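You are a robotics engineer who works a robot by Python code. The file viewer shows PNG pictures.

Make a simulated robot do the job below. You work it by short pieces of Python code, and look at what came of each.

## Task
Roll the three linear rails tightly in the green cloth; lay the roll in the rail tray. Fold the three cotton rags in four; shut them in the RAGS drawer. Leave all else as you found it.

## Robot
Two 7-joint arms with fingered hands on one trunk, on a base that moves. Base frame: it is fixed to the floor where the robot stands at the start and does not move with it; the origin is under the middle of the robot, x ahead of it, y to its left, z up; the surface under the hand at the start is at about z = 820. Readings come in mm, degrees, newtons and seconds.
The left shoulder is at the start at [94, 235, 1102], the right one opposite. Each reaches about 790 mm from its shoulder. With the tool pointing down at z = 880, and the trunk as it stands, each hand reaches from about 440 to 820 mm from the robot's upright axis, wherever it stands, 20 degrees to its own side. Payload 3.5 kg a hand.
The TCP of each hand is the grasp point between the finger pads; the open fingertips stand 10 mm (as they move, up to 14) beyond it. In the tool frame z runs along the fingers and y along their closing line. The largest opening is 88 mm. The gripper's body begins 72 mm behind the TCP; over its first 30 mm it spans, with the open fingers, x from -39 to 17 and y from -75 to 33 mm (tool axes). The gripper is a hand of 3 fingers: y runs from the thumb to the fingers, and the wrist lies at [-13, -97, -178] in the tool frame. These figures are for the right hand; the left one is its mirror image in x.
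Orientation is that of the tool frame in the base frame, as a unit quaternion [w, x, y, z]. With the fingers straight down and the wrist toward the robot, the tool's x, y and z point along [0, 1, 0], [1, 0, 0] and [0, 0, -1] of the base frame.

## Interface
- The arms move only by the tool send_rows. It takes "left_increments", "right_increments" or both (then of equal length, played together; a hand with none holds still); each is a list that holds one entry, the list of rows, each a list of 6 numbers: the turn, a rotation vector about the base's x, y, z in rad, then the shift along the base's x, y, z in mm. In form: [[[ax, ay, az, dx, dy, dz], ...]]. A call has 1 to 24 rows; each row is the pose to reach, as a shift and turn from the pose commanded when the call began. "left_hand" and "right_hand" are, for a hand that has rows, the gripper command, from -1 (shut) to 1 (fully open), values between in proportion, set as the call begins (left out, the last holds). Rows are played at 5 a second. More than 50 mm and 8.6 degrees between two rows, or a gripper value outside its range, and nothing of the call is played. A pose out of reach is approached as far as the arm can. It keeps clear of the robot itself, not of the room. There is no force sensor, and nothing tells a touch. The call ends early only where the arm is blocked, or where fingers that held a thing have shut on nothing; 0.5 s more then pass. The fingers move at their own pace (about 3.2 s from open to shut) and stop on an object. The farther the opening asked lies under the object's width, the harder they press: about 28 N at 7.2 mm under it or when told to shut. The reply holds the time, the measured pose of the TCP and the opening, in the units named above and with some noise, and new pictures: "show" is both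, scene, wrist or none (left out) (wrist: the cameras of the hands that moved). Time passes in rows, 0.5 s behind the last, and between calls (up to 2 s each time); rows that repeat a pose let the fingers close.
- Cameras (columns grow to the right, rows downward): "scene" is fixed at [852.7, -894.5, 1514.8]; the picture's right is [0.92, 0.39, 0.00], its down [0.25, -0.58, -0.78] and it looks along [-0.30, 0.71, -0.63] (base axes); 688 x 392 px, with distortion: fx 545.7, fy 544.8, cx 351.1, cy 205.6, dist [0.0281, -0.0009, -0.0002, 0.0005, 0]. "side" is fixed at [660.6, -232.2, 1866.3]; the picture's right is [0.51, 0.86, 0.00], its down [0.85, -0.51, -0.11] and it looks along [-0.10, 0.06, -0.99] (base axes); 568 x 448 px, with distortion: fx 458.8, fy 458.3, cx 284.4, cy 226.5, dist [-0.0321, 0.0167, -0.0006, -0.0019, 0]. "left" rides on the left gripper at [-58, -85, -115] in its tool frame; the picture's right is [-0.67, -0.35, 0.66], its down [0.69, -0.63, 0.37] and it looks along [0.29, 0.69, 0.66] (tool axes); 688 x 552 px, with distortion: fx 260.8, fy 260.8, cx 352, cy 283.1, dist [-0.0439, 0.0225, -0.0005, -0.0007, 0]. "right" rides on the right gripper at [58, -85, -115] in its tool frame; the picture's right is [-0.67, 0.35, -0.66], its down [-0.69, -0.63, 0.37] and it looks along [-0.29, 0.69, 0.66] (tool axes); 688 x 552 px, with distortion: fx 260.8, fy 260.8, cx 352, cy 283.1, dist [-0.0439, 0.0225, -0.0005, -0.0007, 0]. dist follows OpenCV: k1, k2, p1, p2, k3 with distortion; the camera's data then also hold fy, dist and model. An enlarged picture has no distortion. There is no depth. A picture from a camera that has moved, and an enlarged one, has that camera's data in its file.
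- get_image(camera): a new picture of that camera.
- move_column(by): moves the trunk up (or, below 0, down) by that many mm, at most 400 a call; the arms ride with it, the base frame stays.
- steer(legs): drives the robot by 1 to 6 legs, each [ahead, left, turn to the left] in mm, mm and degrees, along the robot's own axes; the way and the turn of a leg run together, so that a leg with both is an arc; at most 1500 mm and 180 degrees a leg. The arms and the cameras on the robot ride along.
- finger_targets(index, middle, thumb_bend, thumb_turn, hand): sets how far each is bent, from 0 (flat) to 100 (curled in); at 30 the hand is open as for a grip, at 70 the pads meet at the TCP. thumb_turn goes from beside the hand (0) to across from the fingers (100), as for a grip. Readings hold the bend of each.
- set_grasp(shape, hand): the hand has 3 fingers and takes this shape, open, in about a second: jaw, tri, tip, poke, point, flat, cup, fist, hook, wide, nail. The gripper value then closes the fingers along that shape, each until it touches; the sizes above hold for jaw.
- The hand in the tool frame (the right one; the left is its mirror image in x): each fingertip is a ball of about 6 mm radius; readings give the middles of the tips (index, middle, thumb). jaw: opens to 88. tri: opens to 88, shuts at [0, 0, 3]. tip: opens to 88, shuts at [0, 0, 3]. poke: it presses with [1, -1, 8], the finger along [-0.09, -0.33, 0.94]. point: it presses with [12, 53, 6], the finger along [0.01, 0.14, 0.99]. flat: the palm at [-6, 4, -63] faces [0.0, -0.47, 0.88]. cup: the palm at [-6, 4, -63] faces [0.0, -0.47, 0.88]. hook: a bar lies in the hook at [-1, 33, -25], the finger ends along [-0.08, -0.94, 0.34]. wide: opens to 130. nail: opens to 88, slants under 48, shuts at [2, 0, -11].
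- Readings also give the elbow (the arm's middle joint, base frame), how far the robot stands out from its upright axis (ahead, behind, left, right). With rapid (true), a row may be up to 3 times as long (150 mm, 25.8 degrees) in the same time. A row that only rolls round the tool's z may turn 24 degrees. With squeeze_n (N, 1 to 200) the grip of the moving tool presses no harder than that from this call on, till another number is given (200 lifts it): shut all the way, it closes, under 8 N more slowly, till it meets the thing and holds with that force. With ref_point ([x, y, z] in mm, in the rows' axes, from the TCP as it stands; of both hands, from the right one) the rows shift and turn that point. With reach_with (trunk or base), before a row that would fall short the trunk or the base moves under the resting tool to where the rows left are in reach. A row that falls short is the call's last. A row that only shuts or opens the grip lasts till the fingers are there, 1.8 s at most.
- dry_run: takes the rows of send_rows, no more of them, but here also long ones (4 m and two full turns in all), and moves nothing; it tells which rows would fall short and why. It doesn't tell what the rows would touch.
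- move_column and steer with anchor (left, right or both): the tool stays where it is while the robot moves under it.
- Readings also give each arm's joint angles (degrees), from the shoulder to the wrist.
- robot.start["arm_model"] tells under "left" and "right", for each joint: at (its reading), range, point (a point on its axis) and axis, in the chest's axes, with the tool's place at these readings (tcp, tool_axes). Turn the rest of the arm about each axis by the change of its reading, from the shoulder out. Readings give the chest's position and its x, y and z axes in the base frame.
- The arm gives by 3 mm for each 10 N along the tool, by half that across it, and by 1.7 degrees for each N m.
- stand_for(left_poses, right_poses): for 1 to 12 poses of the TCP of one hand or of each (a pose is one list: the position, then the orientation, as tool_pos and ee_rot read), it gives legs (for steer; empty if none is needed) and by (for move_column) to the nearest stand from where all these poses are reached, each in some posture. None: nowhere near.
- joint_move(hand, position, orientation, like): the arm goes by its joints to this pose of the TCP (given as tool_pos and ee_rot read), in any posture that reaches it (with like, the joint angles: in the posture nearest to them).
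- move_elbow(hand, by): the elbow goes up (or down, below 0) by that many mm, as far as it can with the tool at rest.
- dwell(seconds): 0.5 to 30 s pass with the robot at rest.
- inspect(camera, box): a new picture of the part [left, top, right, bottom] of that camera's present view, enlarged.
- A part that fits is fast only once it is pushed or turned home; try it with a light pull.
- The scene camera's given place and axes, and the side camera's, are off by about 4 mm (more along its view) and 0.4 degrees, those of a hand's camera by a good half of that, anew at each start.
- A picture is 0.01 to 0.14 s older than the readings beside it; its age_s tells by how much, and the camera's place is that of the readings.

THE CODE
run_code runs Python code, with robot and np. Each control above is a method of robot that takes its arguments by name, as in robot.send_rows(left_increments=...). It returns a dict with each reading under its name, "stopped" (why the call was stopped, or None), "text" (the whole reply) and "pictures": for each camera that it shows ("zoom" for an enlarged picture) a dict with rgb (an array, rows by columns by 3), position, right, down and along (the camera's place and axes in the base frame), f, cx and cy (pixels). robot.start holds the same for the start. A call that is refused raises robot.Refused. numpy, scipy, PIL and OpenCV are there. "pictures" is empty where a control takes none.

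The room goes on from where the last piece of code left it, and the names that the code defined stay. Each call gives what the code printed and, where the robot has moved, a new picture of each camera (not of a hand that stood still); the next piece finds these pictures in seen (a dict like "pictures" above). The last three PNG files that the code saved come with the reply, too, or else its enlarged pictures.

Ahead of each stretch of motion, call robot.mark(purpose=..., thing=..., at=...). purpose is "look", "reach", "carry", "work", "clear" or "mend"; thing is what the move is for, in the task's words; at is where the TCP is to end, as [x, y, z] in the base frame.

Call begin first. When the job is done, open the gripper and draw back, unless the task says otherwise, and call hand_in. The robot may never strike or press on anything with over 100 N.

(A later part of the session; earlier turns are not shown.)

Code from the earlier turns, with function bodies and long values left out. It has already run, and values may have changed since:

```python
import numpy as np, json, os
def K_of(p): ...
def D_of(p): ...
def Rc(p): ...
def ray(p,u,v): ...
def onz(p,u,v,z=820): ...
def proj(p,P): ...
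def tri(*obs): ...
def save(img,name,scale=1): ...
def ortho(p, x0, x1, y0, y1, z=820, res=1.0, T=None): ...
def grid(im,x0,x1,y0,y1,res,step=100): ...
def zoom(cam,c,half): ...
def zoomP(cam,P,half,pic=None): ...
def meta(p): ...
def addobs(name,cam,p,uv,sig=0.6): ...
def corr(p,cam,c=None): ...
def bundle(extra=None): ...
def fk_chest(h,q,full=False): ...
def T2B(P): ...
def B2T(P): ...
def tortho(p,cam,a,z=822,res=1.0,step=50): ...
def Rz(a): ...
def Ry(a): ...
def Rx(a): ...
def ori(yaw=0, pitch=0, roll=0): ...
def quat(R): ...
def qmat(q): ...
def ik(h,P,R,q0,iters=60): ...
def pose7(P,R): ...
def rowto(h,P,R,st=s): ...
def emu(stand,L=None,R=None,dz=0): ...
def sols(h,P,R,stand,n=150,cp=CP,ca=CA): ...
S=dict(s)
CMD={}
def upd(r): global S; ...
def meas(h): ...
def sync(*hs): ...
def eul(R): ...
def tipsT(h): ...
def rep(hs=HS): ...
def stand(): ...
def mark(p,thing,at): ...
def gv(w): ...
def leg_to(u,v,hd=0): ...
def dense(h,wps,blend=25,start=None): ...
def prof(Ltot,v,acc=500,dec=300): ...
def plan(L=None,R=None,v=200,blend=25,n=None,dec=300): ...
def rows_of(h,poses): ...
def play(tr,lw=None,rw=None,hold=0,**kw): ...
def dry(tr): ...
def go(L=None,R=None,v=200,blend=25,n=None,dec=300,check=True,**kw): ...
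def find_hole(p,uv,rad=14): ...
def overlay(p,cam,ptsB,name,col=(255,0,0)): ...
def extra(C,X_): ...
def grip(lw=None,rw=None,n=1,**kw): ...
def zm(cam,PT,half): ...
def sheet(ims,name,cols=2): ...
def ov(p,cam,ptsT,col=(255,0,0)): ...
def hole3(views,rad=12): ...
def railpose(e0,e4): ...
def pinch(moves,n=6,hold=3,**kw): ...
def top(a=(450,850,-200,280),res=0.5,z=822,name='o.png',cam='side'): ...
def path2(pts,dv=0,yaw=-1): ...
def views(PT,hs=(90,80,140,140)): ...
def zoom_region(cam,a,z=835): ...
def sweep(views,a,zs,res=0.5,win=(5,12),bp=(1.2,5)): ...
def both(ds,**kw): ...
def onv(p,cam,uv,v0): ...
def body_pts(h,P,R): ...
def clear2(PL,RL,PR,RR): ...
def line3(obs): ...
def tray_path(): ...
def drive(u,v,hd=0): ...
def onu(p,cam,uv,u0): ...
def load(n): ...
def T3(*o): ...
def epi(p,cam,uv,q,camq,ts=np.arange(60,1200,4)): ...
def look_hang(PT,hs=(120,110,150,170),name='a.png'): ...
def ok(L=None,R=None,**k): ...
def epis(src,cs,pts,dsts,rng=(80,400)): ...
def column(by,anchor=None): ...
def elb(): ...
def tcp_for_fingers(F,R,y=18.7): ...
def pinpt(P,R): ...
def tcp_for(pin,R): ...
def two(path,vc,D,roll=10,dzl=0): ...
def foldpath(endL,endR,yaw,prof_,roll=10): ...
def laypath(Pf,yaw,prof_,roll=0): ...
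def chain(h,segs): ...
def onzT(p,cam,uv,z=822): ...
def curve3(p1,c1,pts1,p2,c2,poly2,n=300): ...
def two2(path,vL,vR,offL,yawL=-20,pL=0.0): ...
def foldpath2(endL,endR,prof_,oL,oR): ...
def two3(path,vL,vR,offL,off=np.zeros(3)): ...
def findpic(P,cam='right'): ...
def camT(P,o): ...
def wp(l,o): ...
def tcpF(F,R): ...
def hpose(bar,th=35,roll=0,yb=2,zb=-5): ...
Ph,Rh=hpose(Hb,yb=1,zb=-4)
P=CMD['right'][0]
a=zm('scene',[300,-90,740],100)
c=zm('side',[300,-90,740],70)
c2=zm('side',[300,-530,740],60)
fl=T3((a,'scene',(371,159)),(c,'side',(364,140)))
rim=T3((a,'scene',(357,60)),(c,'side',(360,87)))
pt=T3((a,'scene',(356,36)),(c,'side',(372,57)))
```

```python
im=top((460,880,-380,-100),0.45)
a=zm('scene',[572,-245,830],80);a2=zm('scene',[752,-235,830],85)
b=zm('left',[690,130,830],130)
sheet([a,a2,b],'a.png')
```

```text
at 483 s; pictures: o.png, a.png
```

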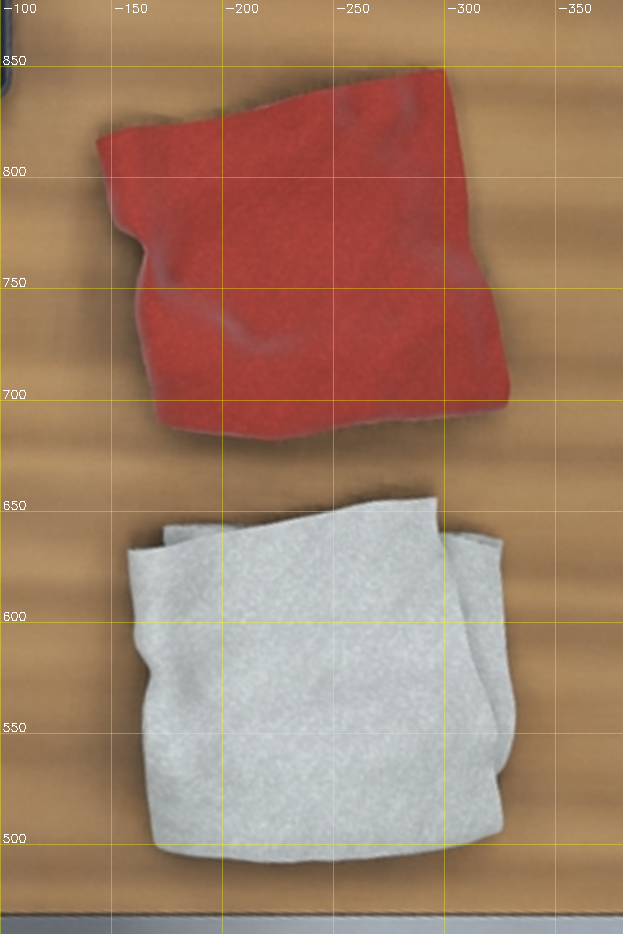

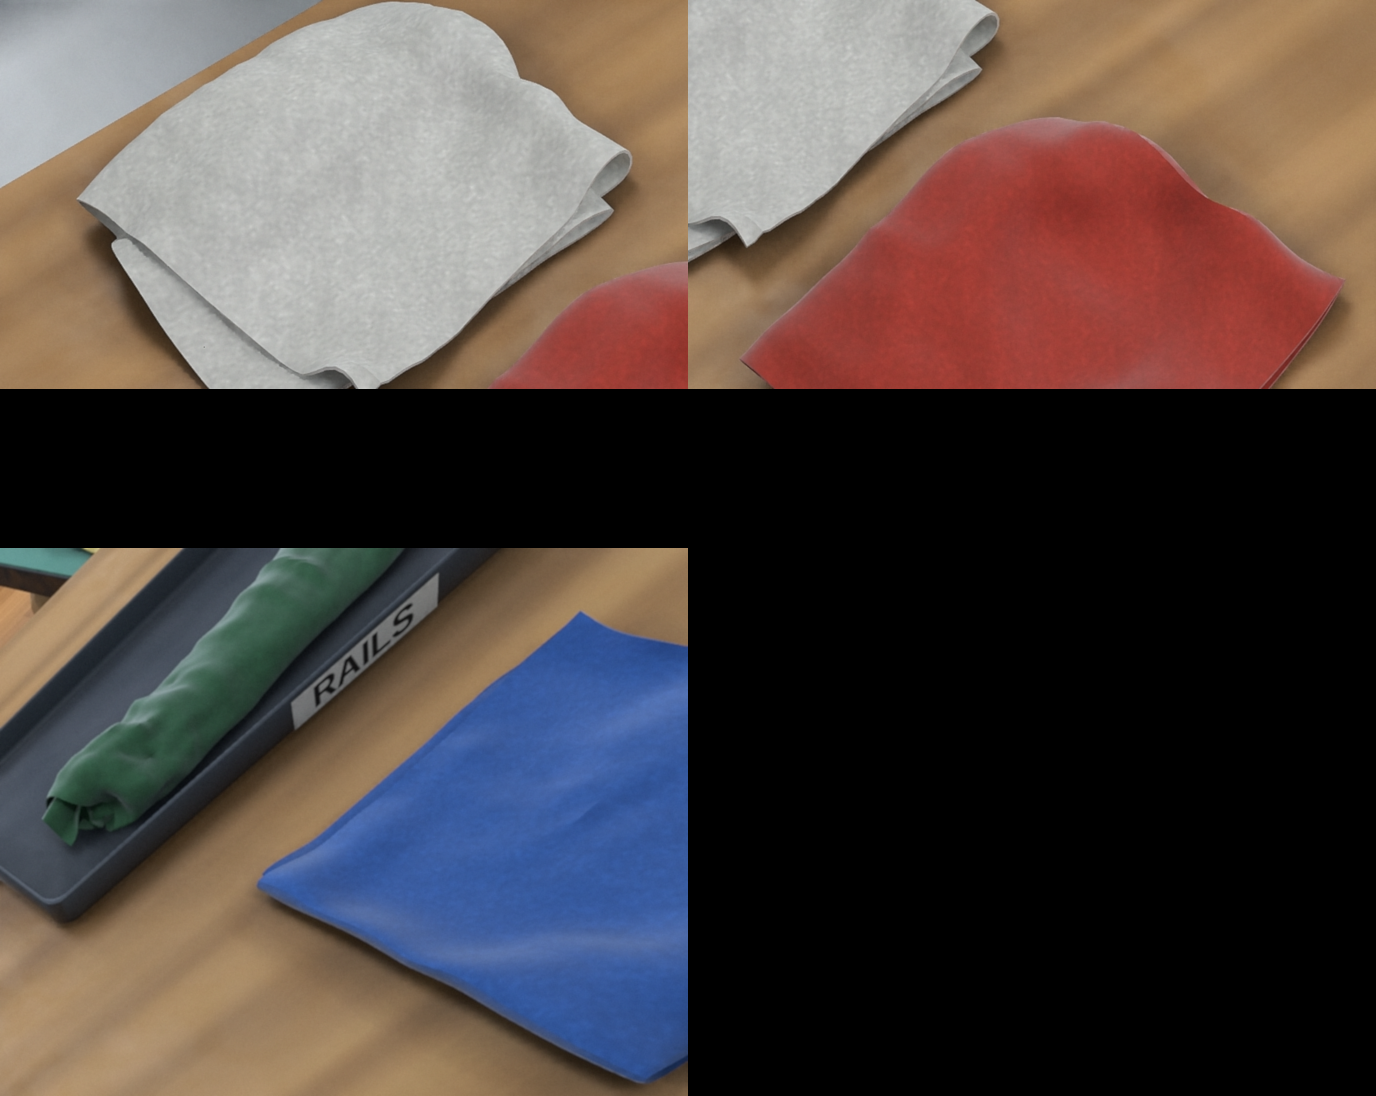

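```python
ZF=698.
def drawerlay(u,vf,pend=36):
    k=pend/36
    return laypath((u,vf),90,[(152,ZF+190,14*k),(146,ZF+150,22*k),(90,ZF+88,33*k),(35,ZF+42,37*k),(0,ZF+20,36*k)])
P,R=CMD['right']
Wr=[(P-45*R[:,2],R),([200,-300,850],ori(15,-20,0)),([420,-230,900],ori(65,-5,0)),([572,-172,880],ori(90,0,0)),([572,-172,832],ori(90,0,0))]
Wg=[([572,-200,1010],ori(90,4,0)),([420,-420,1000],ori(90,8,0))]+drawerlay(340,-420)
print('grey');dry(plan(R=Wr+Wg,v=500))
Wd=[([340,-400,860],ori(90,20,0)),([600,-250,900],ori(95,5,0)),([752,-170,880],ori(98,0,0)),([752,-170,832],ori(98,0,0)),([740,-200,1010],ori(96,4,0)),([460,-350,1000],ori(90,8,0))]+drawerlay(340,-255)
print('red');dry(plan(R=Wr+Wg+Wd,v=1000))
Wb=[([340,-240,860],ori(90,20,0)),([520,-50,920],ori(90,10,0)),([692,200,880],ori(90,0,0)),([692,200,832],ori(90,0,0)),([680,170,1010],ori(90,4,0)),([460,-200,1000],ori(90,8,0))]+drawerlay(340,-105,22)
print('blue');dry(plan(R=Wr[:4]+Wb[1:],v=800))
```

```text
grey
dry(22 rows): every row is in reach
red
dry(29 rows): every row is in reach
blue
dry(24 rows): every row is in reach
at 483 s; pictures: scene, side
```

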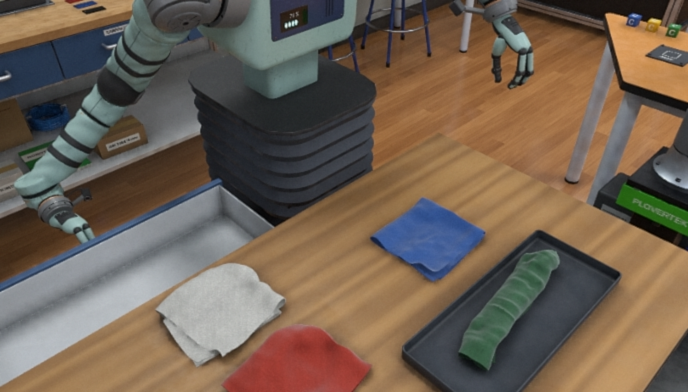

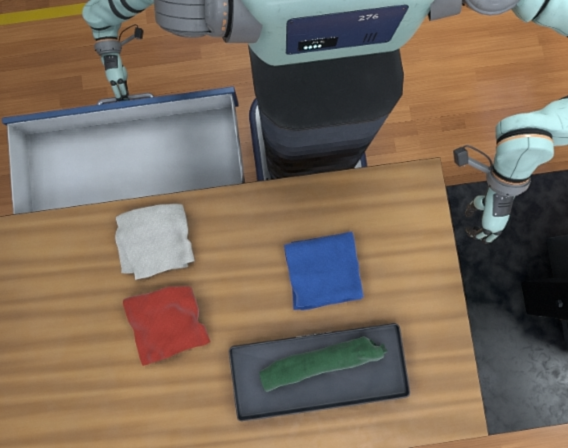

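```python
P,R=CMD['right'];HANDLE_OPEN=(P.copy(),R.copy())
mark('clear','RAGS drawer handle',P-45*R[:,2])
play({'right':[(P+np.array([5,0,0])*k/3,R) for k in (1,2,3)]},rw=26,hold=1)
P=CMD['right'][0]
Rp=ori(93,0,0)
Wr=[(P-45*R[:,2],R),([165,-302,835],ori(8,-25,0)),([400,-240,905],ori(62,-6,0)),([572,-170,900],Rp),([572,-170,872],Rp)]
mark('reach','grey cotton rag',[572,-170,832])
go(R=Wr,v=210,blend=40);elb()
im=top((120,520,-640,60),0.8,z=720)
Z=[zm('right',[572,-190,835],230),zm('scene',[572,-215,835],85)];sheet(Z,'a.png')
```

```text
right joints allow a turn about the tool's z of: [120.0, -140.0]
R t=484.8 [ 177.  -305.9  710.6] ypr [  0.  -34.8   0.3] dev [-0.   0.6 -0. ] w 29.4 bend [58.0, 58.0, 56.0, 100.0] q [ -41   10   52   56  160 -101  -96]
dry(19 rows): every row is in reach
right joints allow a turn about the tool's z of: [190.0, -190.0]
R t=489.6 [ 572.1 -170.2  871.7] ypr [92.9 -0.1  0.1] dev [ 0.1 -0.2 -0.3] w 29.4 bend [58.0, 58.0, 56.0, 100.0] q [   7   59   -3  100  130 -107  -45]
elbows [[429.0, 691.0, 1207.0], [303.0, -303.0, 1041.0]]
at 490 s; pictures: scene, right, side, o.png, a.png
```

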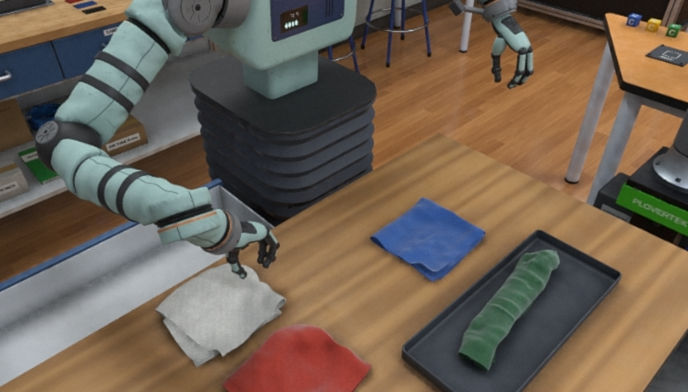

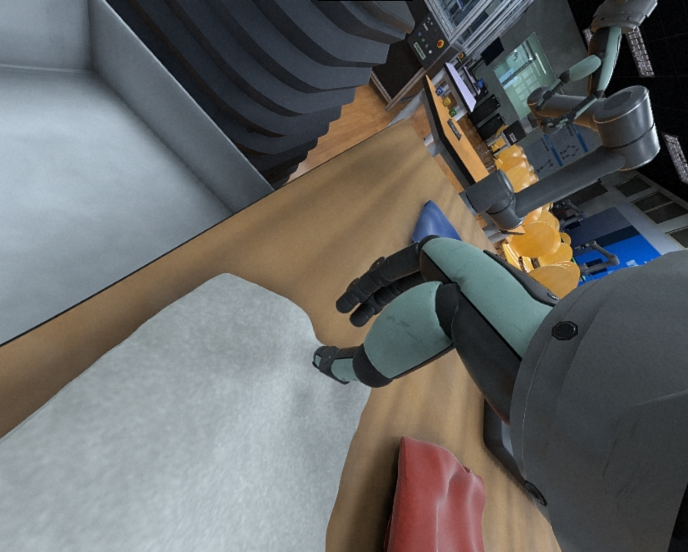

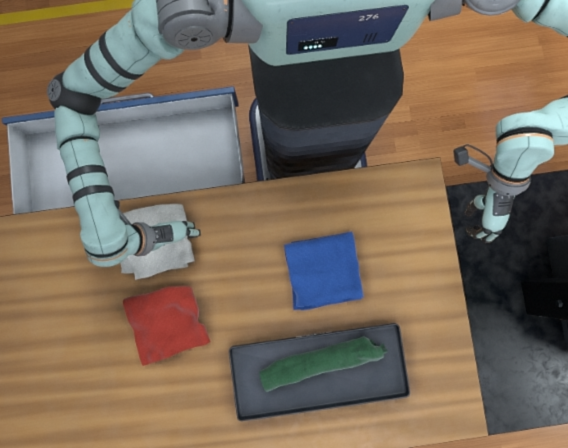

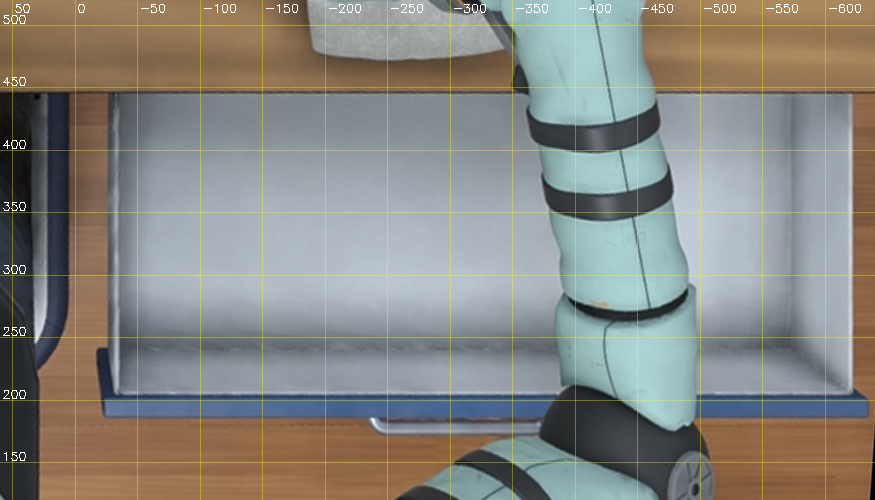

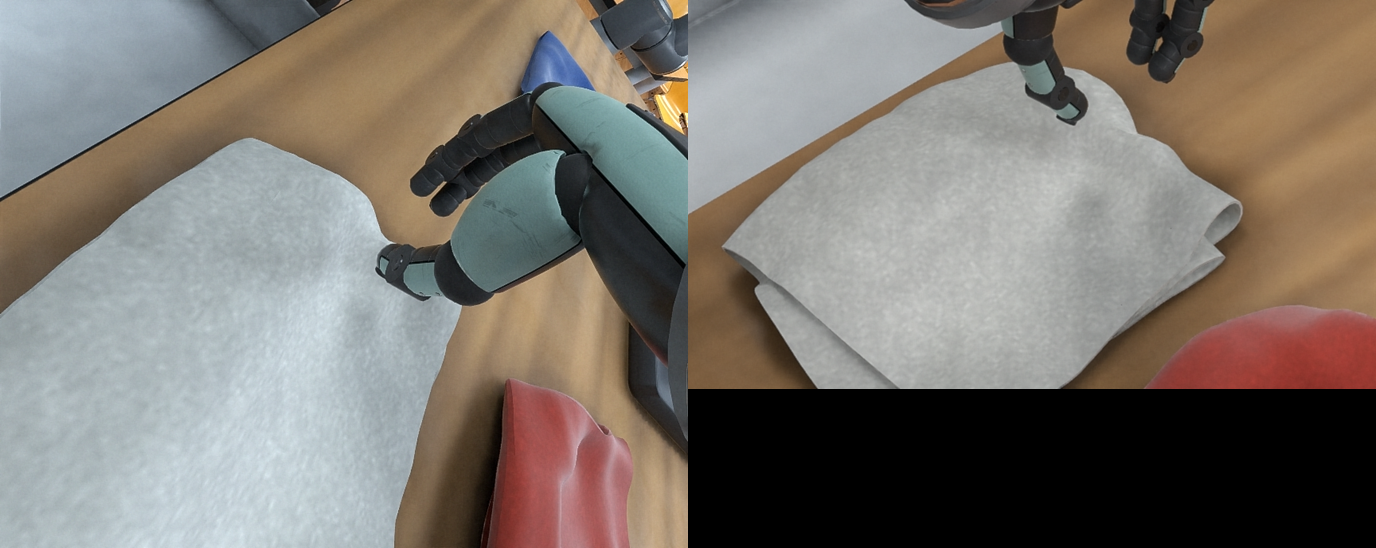

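```python
r_,a=Z
sc=B2T(corr(a,'scene')['position']);sd=np.array([699,44,1866.])
def with_top(p,cam,uv,top_uv):
    # top_uv: (u,v) read on the z=822 ortho picture of the side camera
    o1=B2T(corr(p,cam)['position']);d1=B2T(ray(corr(p,cam),*uv));d2=np.array([*top_uv,822.])-sd;d2/=np.linalg.norm(d2)
    t=np.linalg.lstsq(np.c_[d1,-d2],sd-o1,rcond=None)[0];A=o1+t[0]*d1;B=sd+t[1]*d2;return ((A+B)/2).round(1),round(np.linalg.norm(A-B),1)
print('dent',with_top(a,'scene',(449,134),(578,-167)))
print('far loop',with_top(a,'scene',(554,212),(633,-158)))
print('far lower fold',with_top(a,'scene',(536,258),(643,-174)))
print('near free corner',with_top(a,'scene',(35,246),(506,-326)))
print('near loop corner',with_top(r_,'right',(248,139),(499,-170)))
print('red near loop corner',with_top(r_,'right',(510,380),(689,-172)))
print('red dent',with_top(r_,'right',(606,432),(768,-166)))
print(tipsT('right').round(1))
b=zm('right',[700,-240,835],130);c=zm('scene',[630,-175,835],30);sheet([b,c],'a.png')
```

```text
dent (array([ 578.7, -164.9,  838.5]), np.float64(3.3))
far loop (array([ 633.6, -156.5,  828.7]), np.float64(0.6))
far lower fold (array([ 643.1, -173.8,  822.6]), np.float64(0.3))
near free corner (array([ 509.3, -320. ,  836.9]), np.float64(1.8))
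near loop corner (array([ 500.5, -169.4,  825.2]), np.float64(1.8))
red near loop corner (array([ 689.5, -170.5,  832.6]), np.float64(1.6))
red dent (array([ 766. , -160.4,  846.5]), np.float64(1.5))
[[ 565.7 -151.6  868.9]
 [ 580.2 -150.5  868.5]
 [ 573.1 -190.5  869.4]]
at 490 s; pictures: a.png
```

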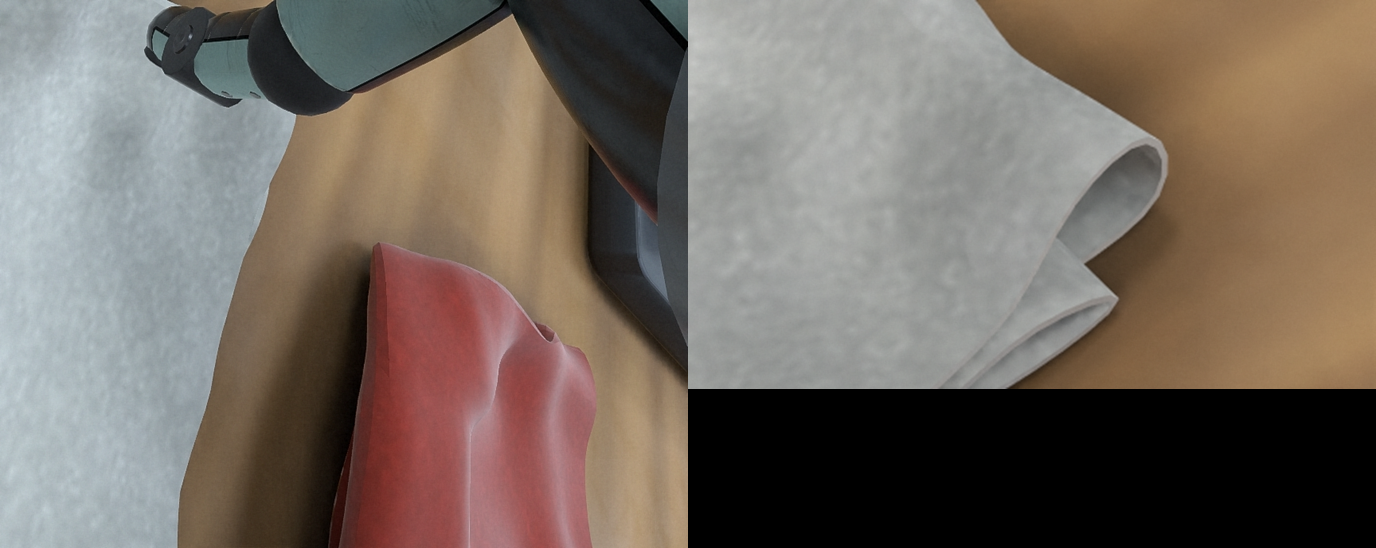

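```python
Rp=ori(94,2,0)
go(R=[([572,-174,852],Rp),([572,-174,831],Rp)],v=60,blend=8,rw=35,hold=1,check=False)
print(tipsT('right').round(1))
d_=-15*np.array([np.cos(np.radians(94)),np.sin(np.radians(94)),0])
mark('carry','grey cotton rag',[340,-420,720])
pinch({'right':d_},n=7,hold=2)
print(S['right_fingertips'],tipsT('right').round(1))
Z=[zm('right',[572,-190,835],150),zm('scene',[572,-200,835],60),zm('side',[572,-215,835],60)];sheet(Z,'a.png')
```

```text
right joints allow a turn about the tool's z of: [170.0, -180.0]
R t=491.2 [ 571.1 -173.2  831.6] ypr [93.7  2.   0. ] dev [-0.9  0.8  0.6] w 35.0 bend [55.0, 55.0, 54.0, 100.0] q [   7   55   -5   97  123 -106  -50]
[[ 564.8 -150.3  827.8]
 [ 578.3 -148.9  827.7]
 [ 573.1 -197.   829.2]]
right joints allow a turn about the tool's z of: [180.0, -180.0]
R t=493.5 [ 573.2 -188.2  833.2] ypr [93.7  2.  -0.1] dev [0.2 0.7 2.2] w 0.0 bend [69.0, 70.0, 70.0, 100.0] q [   7   56   -4   94  125 -107  -52]
[[4.7, 3.2, 3.9], [-7.8, 4.1, 4.8], [-0.6, -9.7, 3.8]] [[ 568.3 -185.5  829.2]
 [ 580.8 -183.8  828.3]
 [ 574.5 -198.   829.7]]
at 494 s; pictures: scene, right, side, a.png
```

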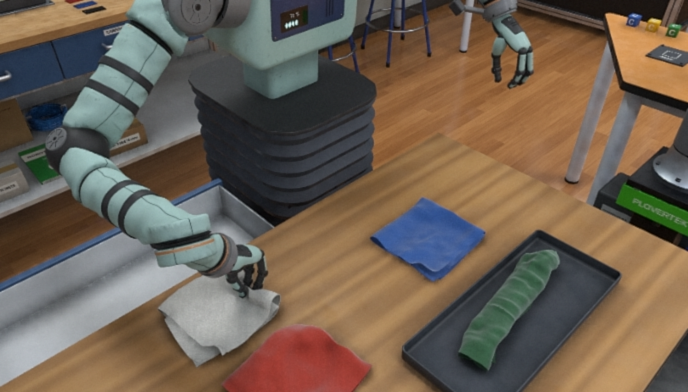

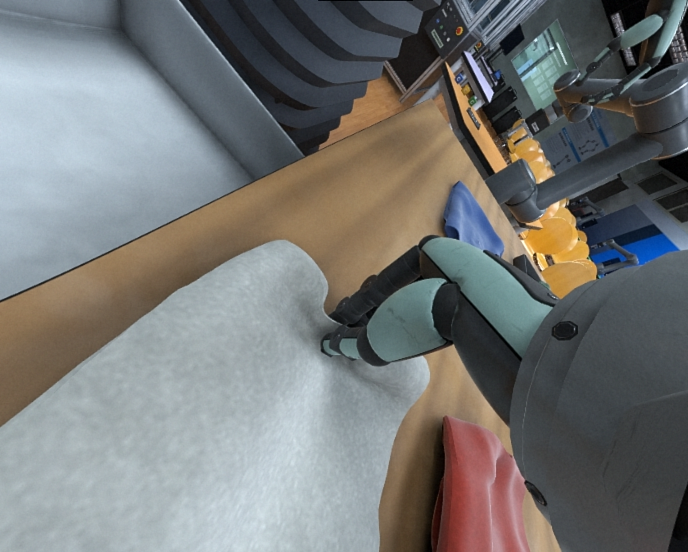

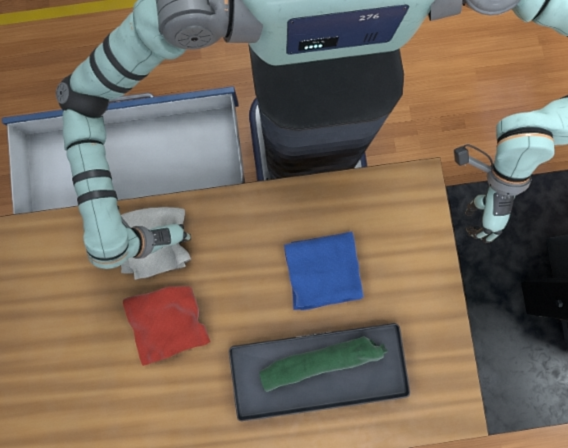

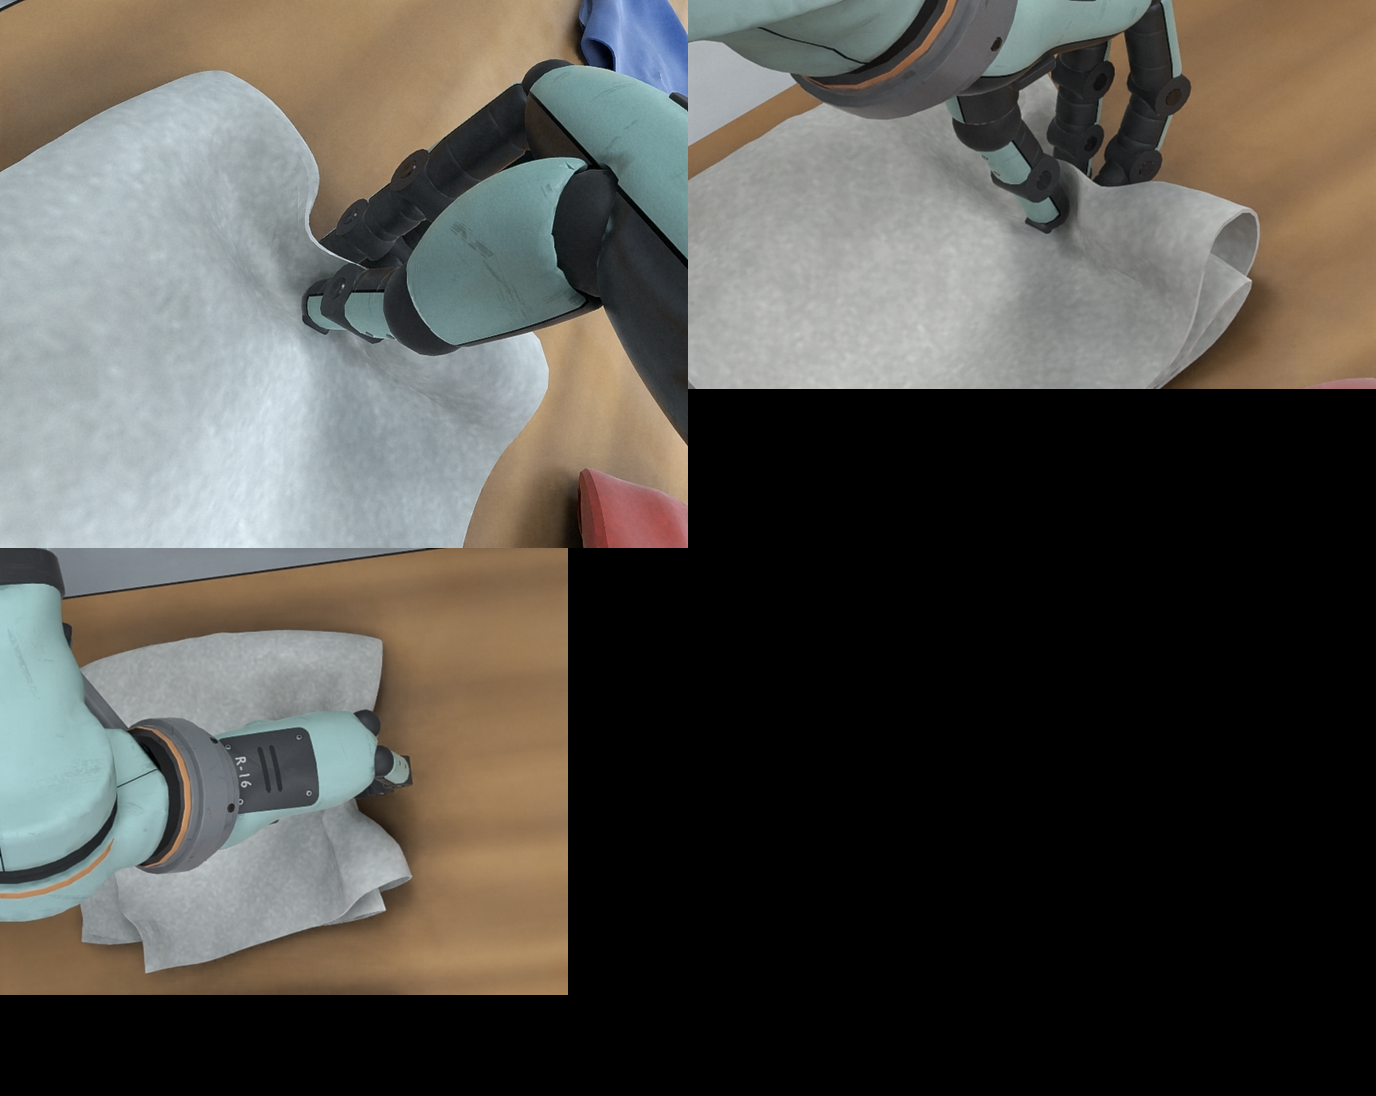

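```python
P=CMD['right'][0]
go(R=[(P+[0,-10,50],Rp),([565,-262,975],ori(93,3,0)),([540,-310,1015],ori(92,5,0))],v=120,blend=40,hold=1);elb()
print(S['right_fingertips'])
PT=[540,-312,935]
Z=[zm('right',PT,230),zm('scene',PT,105),zm('side',PT,70)];sheet(Z,'a.png')
```

```text
dry(12 rows): every row is in reach
right joints allow a turn about the tool's z of: [180.0, -10.0]
R t=497.1 [ 539.6 -310.2 1015.2] ypr [91.8  5.   0.4] dev [-0.4 -0.2  0.2] w 0.0 bend [69.0, 70.0, 70.0, 100.0] q [  -5   84   16   91  159 -121  -48]
elbows [[429.0, 691.0, 1207.0], [271.0, -349.0, 1173.0]]
[[4.7, 3.2, 3.9], [-9.5, 5.0, 5.2], [-0.1, -9.3, 3.8]]
at 497 s; pictures: scene, right, side, a.png
```

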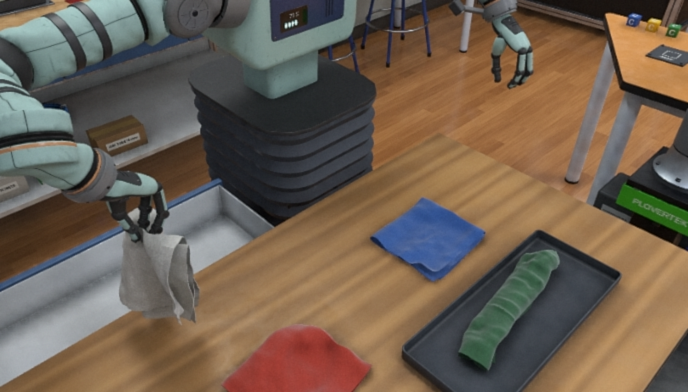

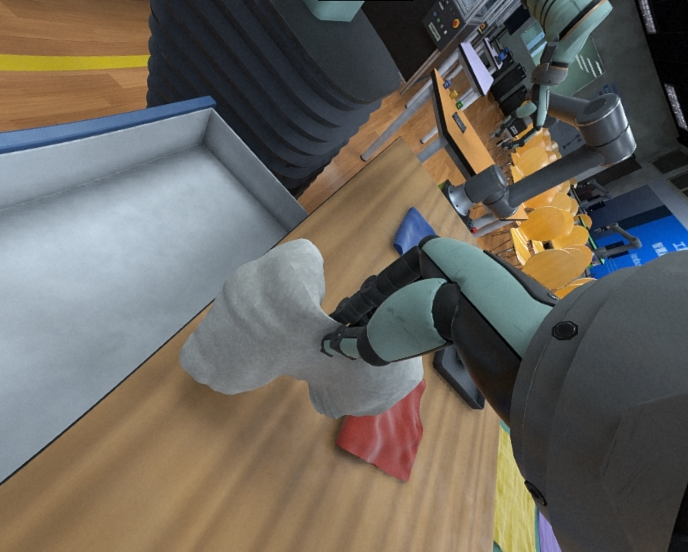

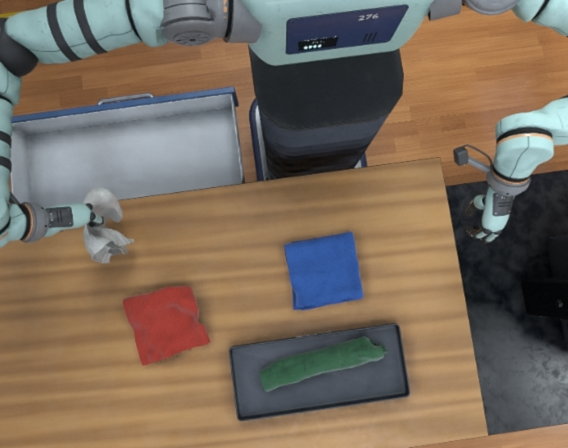

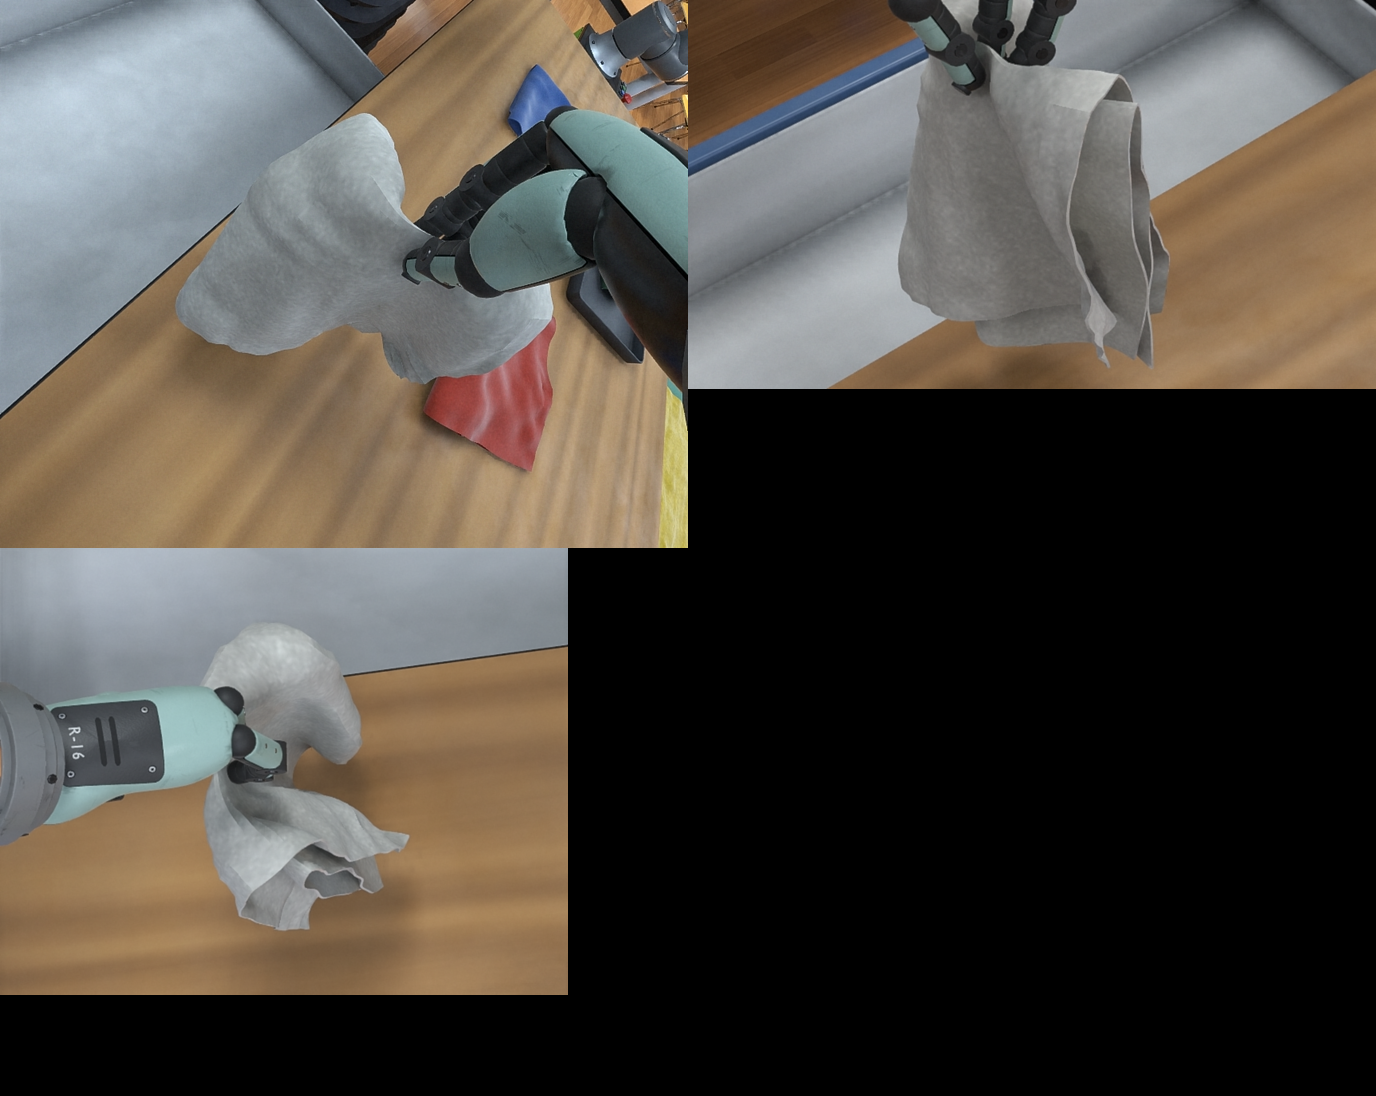

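```python
r_,a,c=Z
print('lower near',T3((a,'scene',(290,338)),(c,'side',(345,213))))
print('upper near',T3((a,'scene',(215,290)),(r_,'right',(180,312))))
print('upper far',T3((a,'scene',(420,367)),(c,'side',(308,380))),T3((a,'scene',(420,367)),(r_,'right',(405,378))))
print('inner far',T3((a,'scene',(464,366)),(c,'side',(382,338))))
print('lower far',T3((a,'scene',(475,312)),(c,'side',(408,289))))
print('loop far',T3((a,'scene',(432,76)),(c,'side',(240,364))))
print(pinpt(*meas('right')))
save(tortho(c,'side',(440,640,-400,-220),z=860,res=0.3),'o.png')
l_=zm('left',[540,-312,935],60);save(l_['rgb'],'a.png')
```

```text
lower near (array([ 509.9, -333.7,  825.8]), array([14.8, 14.8]))
upper near (array([ 494. , -366.3,  877.1]), array([0.3, 0.3]))
upper far (array([ 616.1, -325.2,  895.7]), array([1.1, 1.1])) (array([ 623.1, -327.8,  905.5]), array([0.7, 0.7]))
inner far (array([ 594.7, -298.8,  853.7]), array([1.6, 1.6]))
lower far (array([ 571.1, -279.8,  856. ]), array([0.1, 0.1]))
loop far (array([ 620.5, -292.9, 1049.2]), array([3.1, 3.1]))
[ 539.709 -313.933 1012.514]
at 499 s; pictures: o.png, a.png
```

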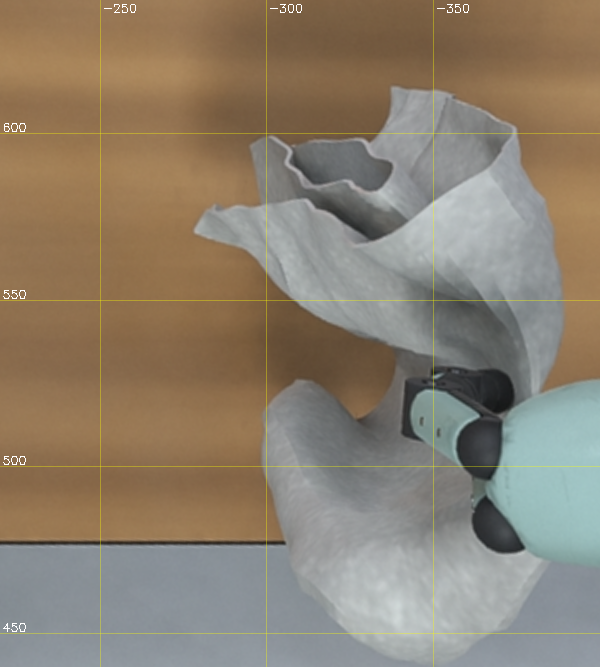

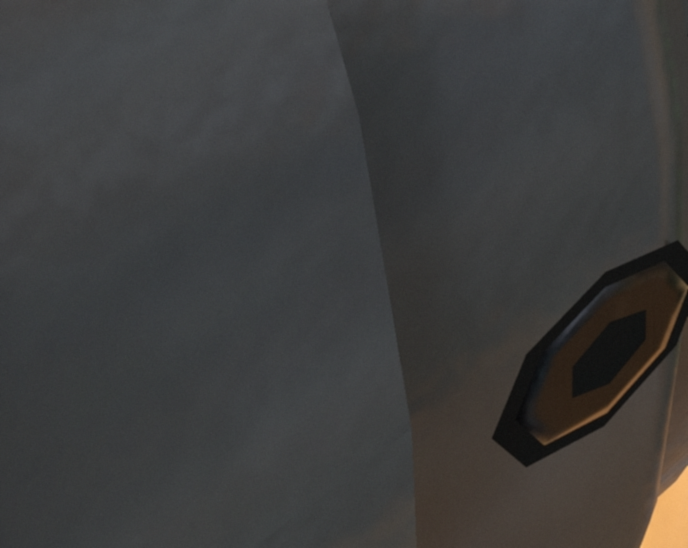

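```python
Wc=[([375,-395,1005],ori(91,8,0))]
Wl=laypath((335,-135),90,[(295,ZF+185,12),(262,ZF+142,20),(175,ZF+116,28),(100,ZF+80,33),(40,ZF+42,34),(0,ZF+22,32)])
tr=plan(R=Wc+Wl,v=140,blend=35)
if dry(tr):
    mark('carry','grey cotton rag',Wl[-1][0])
    play(tr,hold=1);elb()
print(S['right_fingertips'])
PT=[335,-205,705]
Z=[zm('right',PT,260),zm('scene',PT,95),zm('side',PT,70)];sheet(Z,'a.png')
```

```text
dry(26 rows): every row is in reach
right joints allow a turn about the tool's z of: [140.0, -200.0]
right joints allow a turn about the tool's z of: [40.0, -160.0]
R t=507.5 [ 335.  -130.3  721.1] ypr [89.8 32.3  0.2] dev [0.  0.1 0.4] w 0.0 bend [70.0, 70.0, 70.0, 100.0] q [ -38   13    0  129   52 -106  -59]
elbows [[429.0, 690.0, 1207.0], [63.0, -101.0, 967.0]]
[[4.7, 3.2, 3.9], [-9.4, 4.5, 3.4], [-0.7, -10.4, 3.1]]
at 508 s; pictures: scene, right, side, a.png
```

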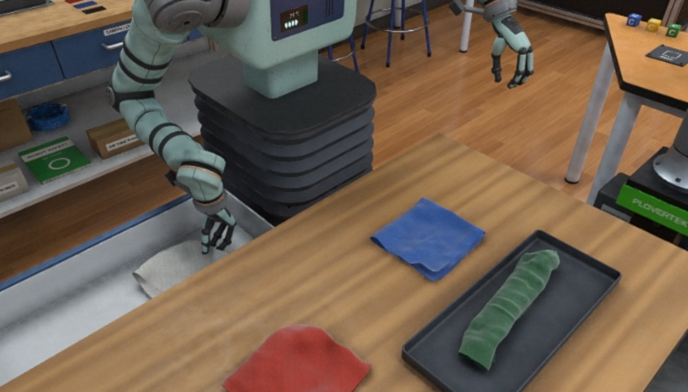

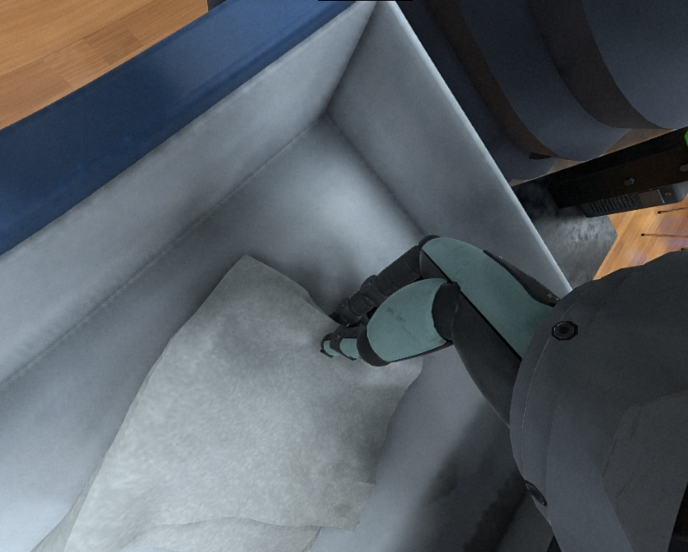

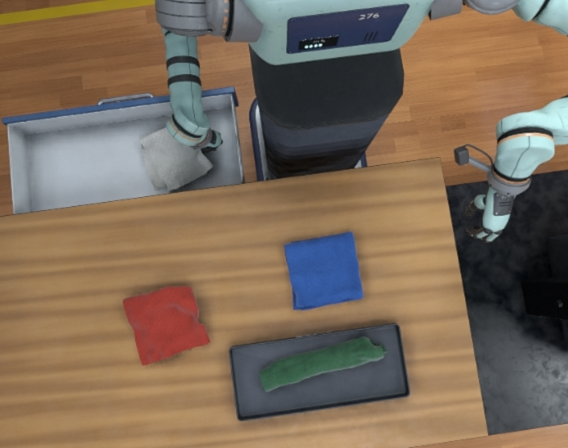

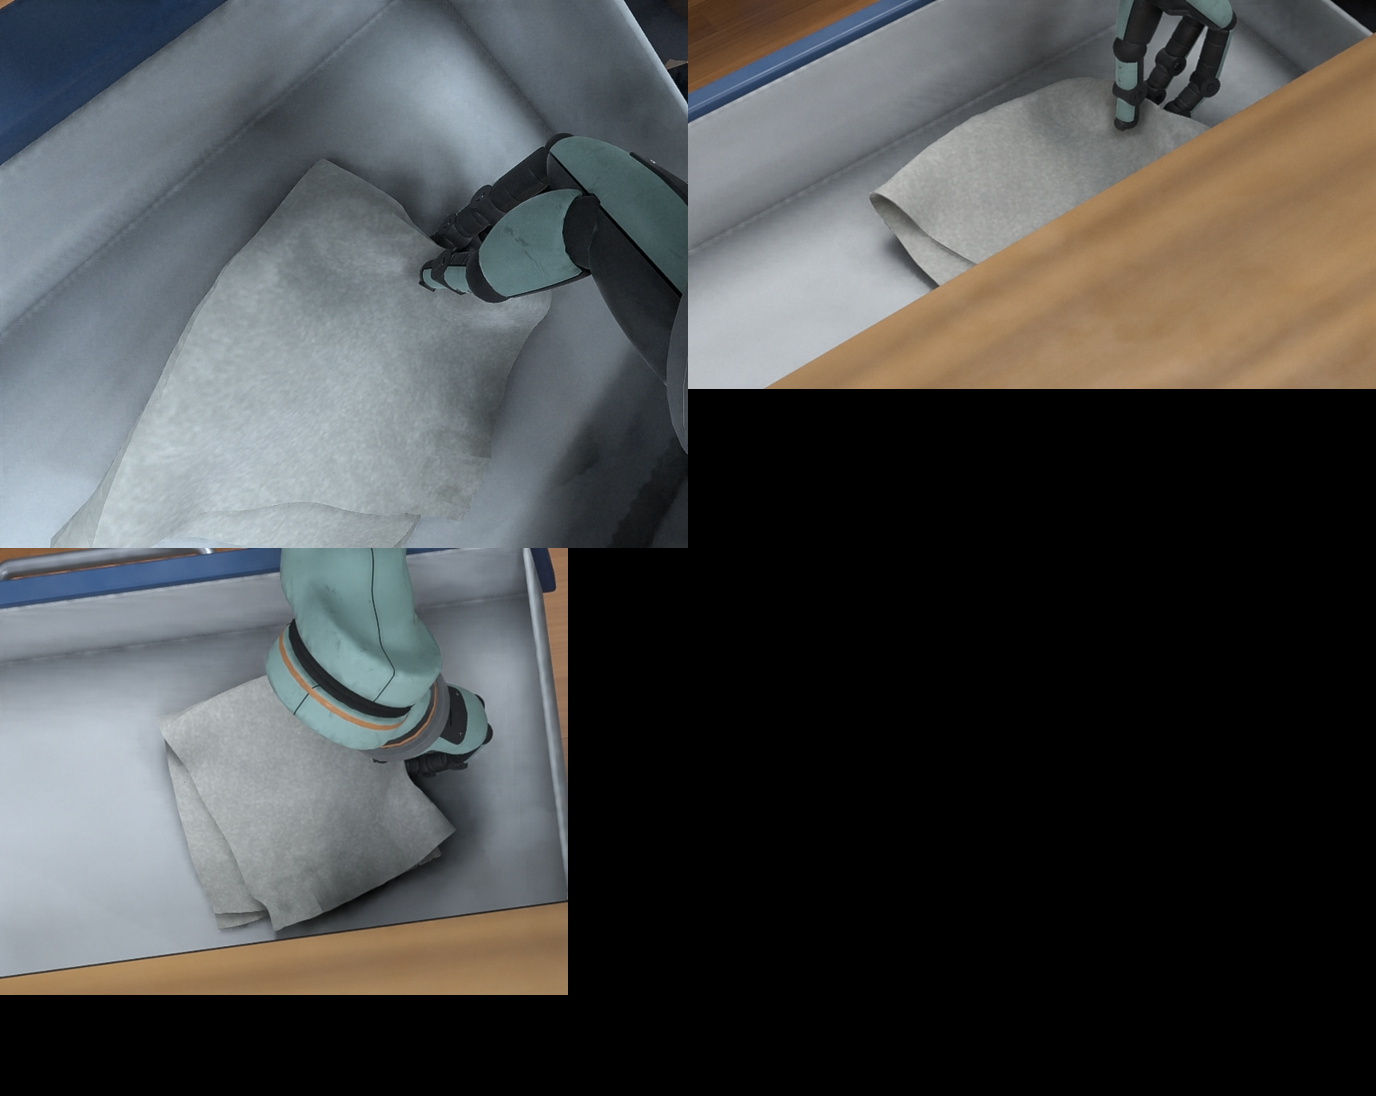

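```python
a=zm('scene',[300,-270,710],42);c=zm('side',[340,-220,705],48)
p=robot.inspect(camera='right',box=[0,300,300,552])['pictures']['zoom']
o=top((220,470,-330,-30),0.45,z=705,name=None)
sheet([a,c,p,o],'a.png')
```

```text
at 508 s; pictures: a.png
```

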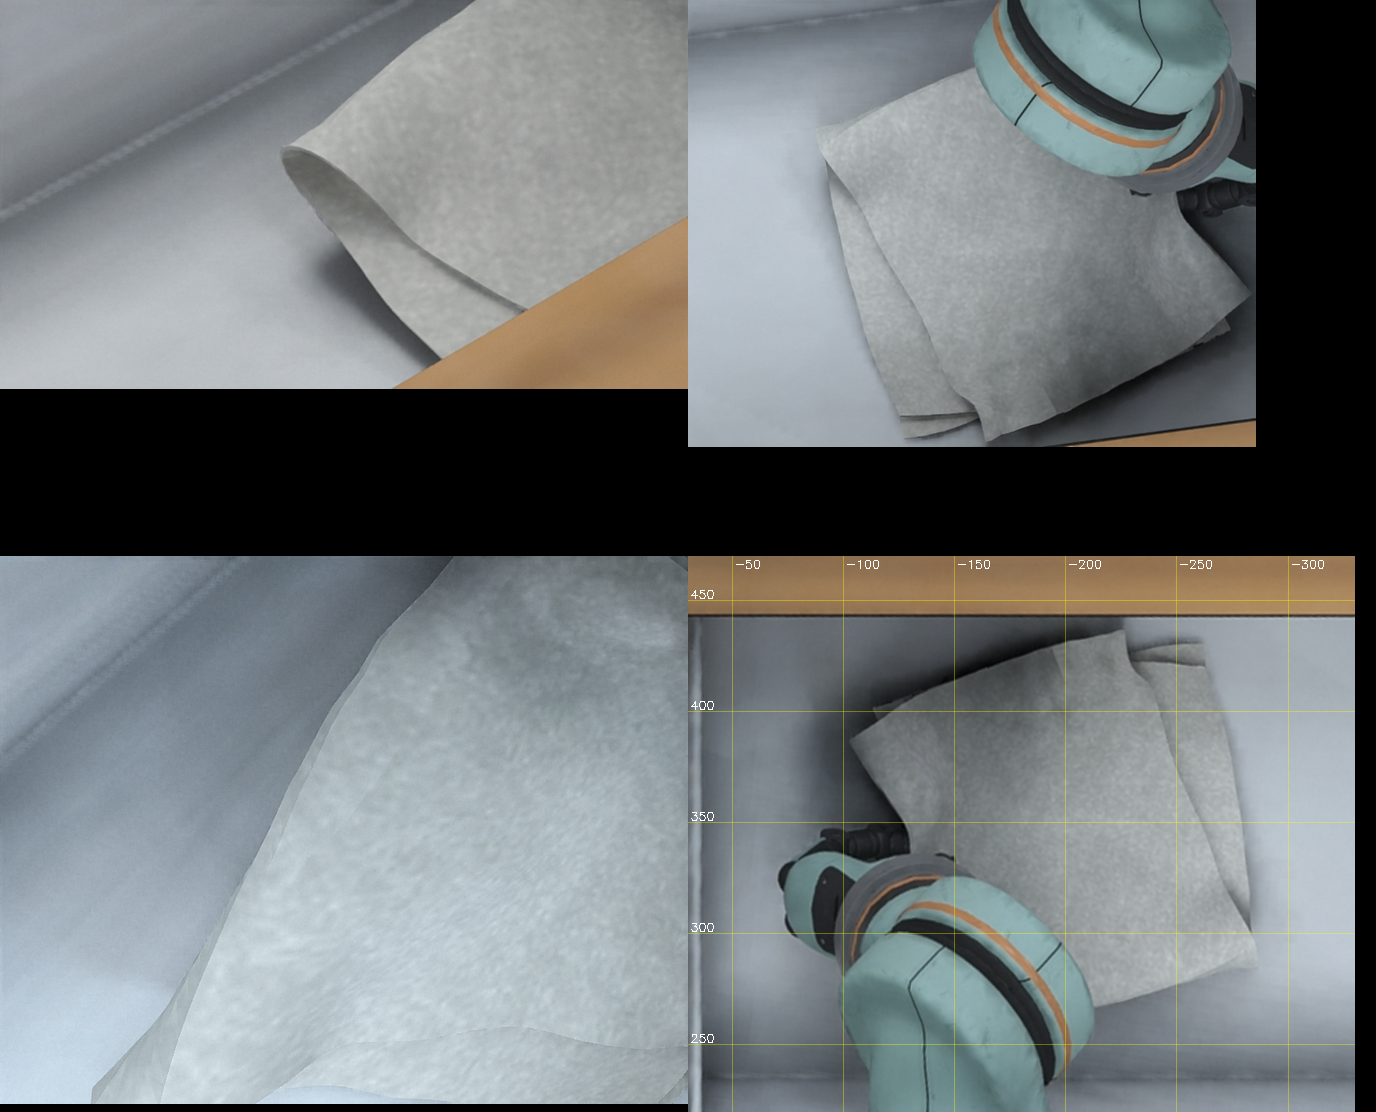

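```python
print('top near corner',T3((a,'scene',(283,152)),(c,'side',(129,132))))
r_,a0,c0=Z
print('near loop corner (right cam ray at z)',[onzT(r_,'right',(323,158),z).round() for z in (700,710,720)])
print('top far corner',T3((r_,'right',(464,519)),(c0,'side',(275,386))))
print('2nd far corner',T3((r_,'right',(420,516)),(c0,'side',(268,368))))
# near edge silhouette, scene against right camera
E=curve3(a0,'scene',[(200,178),(230,150),(270,120),(310,104),(350,85)],r_,'right',[(50,540),(100,480),(150,400),(185,325),(222,268),(270,215),(323,158)])
print('lower free edge',curve3(a,'scene',[(310,200),(345,255),(380,300),(420,340)],c,'side',[(129,132),(140,175),(146,215),(158,265),(175,330),(200,390),(214,415)]))
```

```text
top near corner (array([ 296.2, -278.4,  730.2]), array([0.1, 0.1]))
near loop corner (right cam ray at z) [array([ 266., -134.,  700.]), array([ 266., -134.,  710.]), array([ 267., -135.,  720.])]
top far corner (array([ 441.6, -222.6,  714.5]), array([0.6, 0.6]))
2nd far corner (array([ 425.9, -232. ,  705.4]), array([3.5, 3.5]))
   (200, 178) [ 77. 507.] [ 292.1 -265.3  731.1] 0.0
   (230, 150) [117. 452.] [ 288.7 -244.2  736. ] 0.0
   (270, 120) [173. 351.] [ 278.9 -214.8  732.8] 0.1
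   (310, 104) [227. 262.] [ 270.2 -187.   721.1] 0.0
   (350, 85) [279. 205.] [ 268.1 -160.1  717.4] 0.1
   (310, 200) [136. 160.] [ 306.  -279.   721.3] 0.0
   (345, 255) [143. 198.] [ 321.1 -279.6  714. ] 0.0
   (380, 300) [150. 233.] [ 336.3 -279.3  709.8] 0.0
   (420, 340) [159. 268.] [ 351.8 -278.   706.9] 0.1
lower free edge [[ 306.001 -278.969  721.268]
 [ 321.119 -279.555  713.955]
 [ 336.314 -279.347  709.796]
 [ 351.766 -277.952  706.928]]
at 508 s; pictures: none, as the robot has not moved
```

```python
def flippath(Pf,yaw,prof_):
    dv=np.array([np.cos(np.radians(yaw)),np.sin(np.radians(yaw)),0]);W=[]
    for s,z,p in prof_:
        R=ori(yaw,-p,0);W.append((tcp_for(np.array([Pf[0],Pf[1],0.])+s*dv+[0,0,z],R),R))
    return W
Wu=[([335,-175,790],ori(90,20,0)),([338,-225,890],ori(90,6,0)),([370,-235,1005],ori(90,0,0)),([565,-75,1015],ori(90,-10,0))]
Wf=flippath((568,-275),90,[(150,962,22),(92,910,29),(36,866,31),(0,846,30)])
tr=plan(R=Wu+Wf,v=150,blend=40);dry(tr)
```

```text
dry(30 rows): right hand would fall short: row 22, 23, 24 (row 22: joint 5 at its end (1 is at the shoulder); short by 15.0 mm and 1.0 degrees; another posture of the arm reaches the last pose; with reach_with the robot looks for a place from which the rows are in reach)
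at 508 s; pictures: scene, side
```

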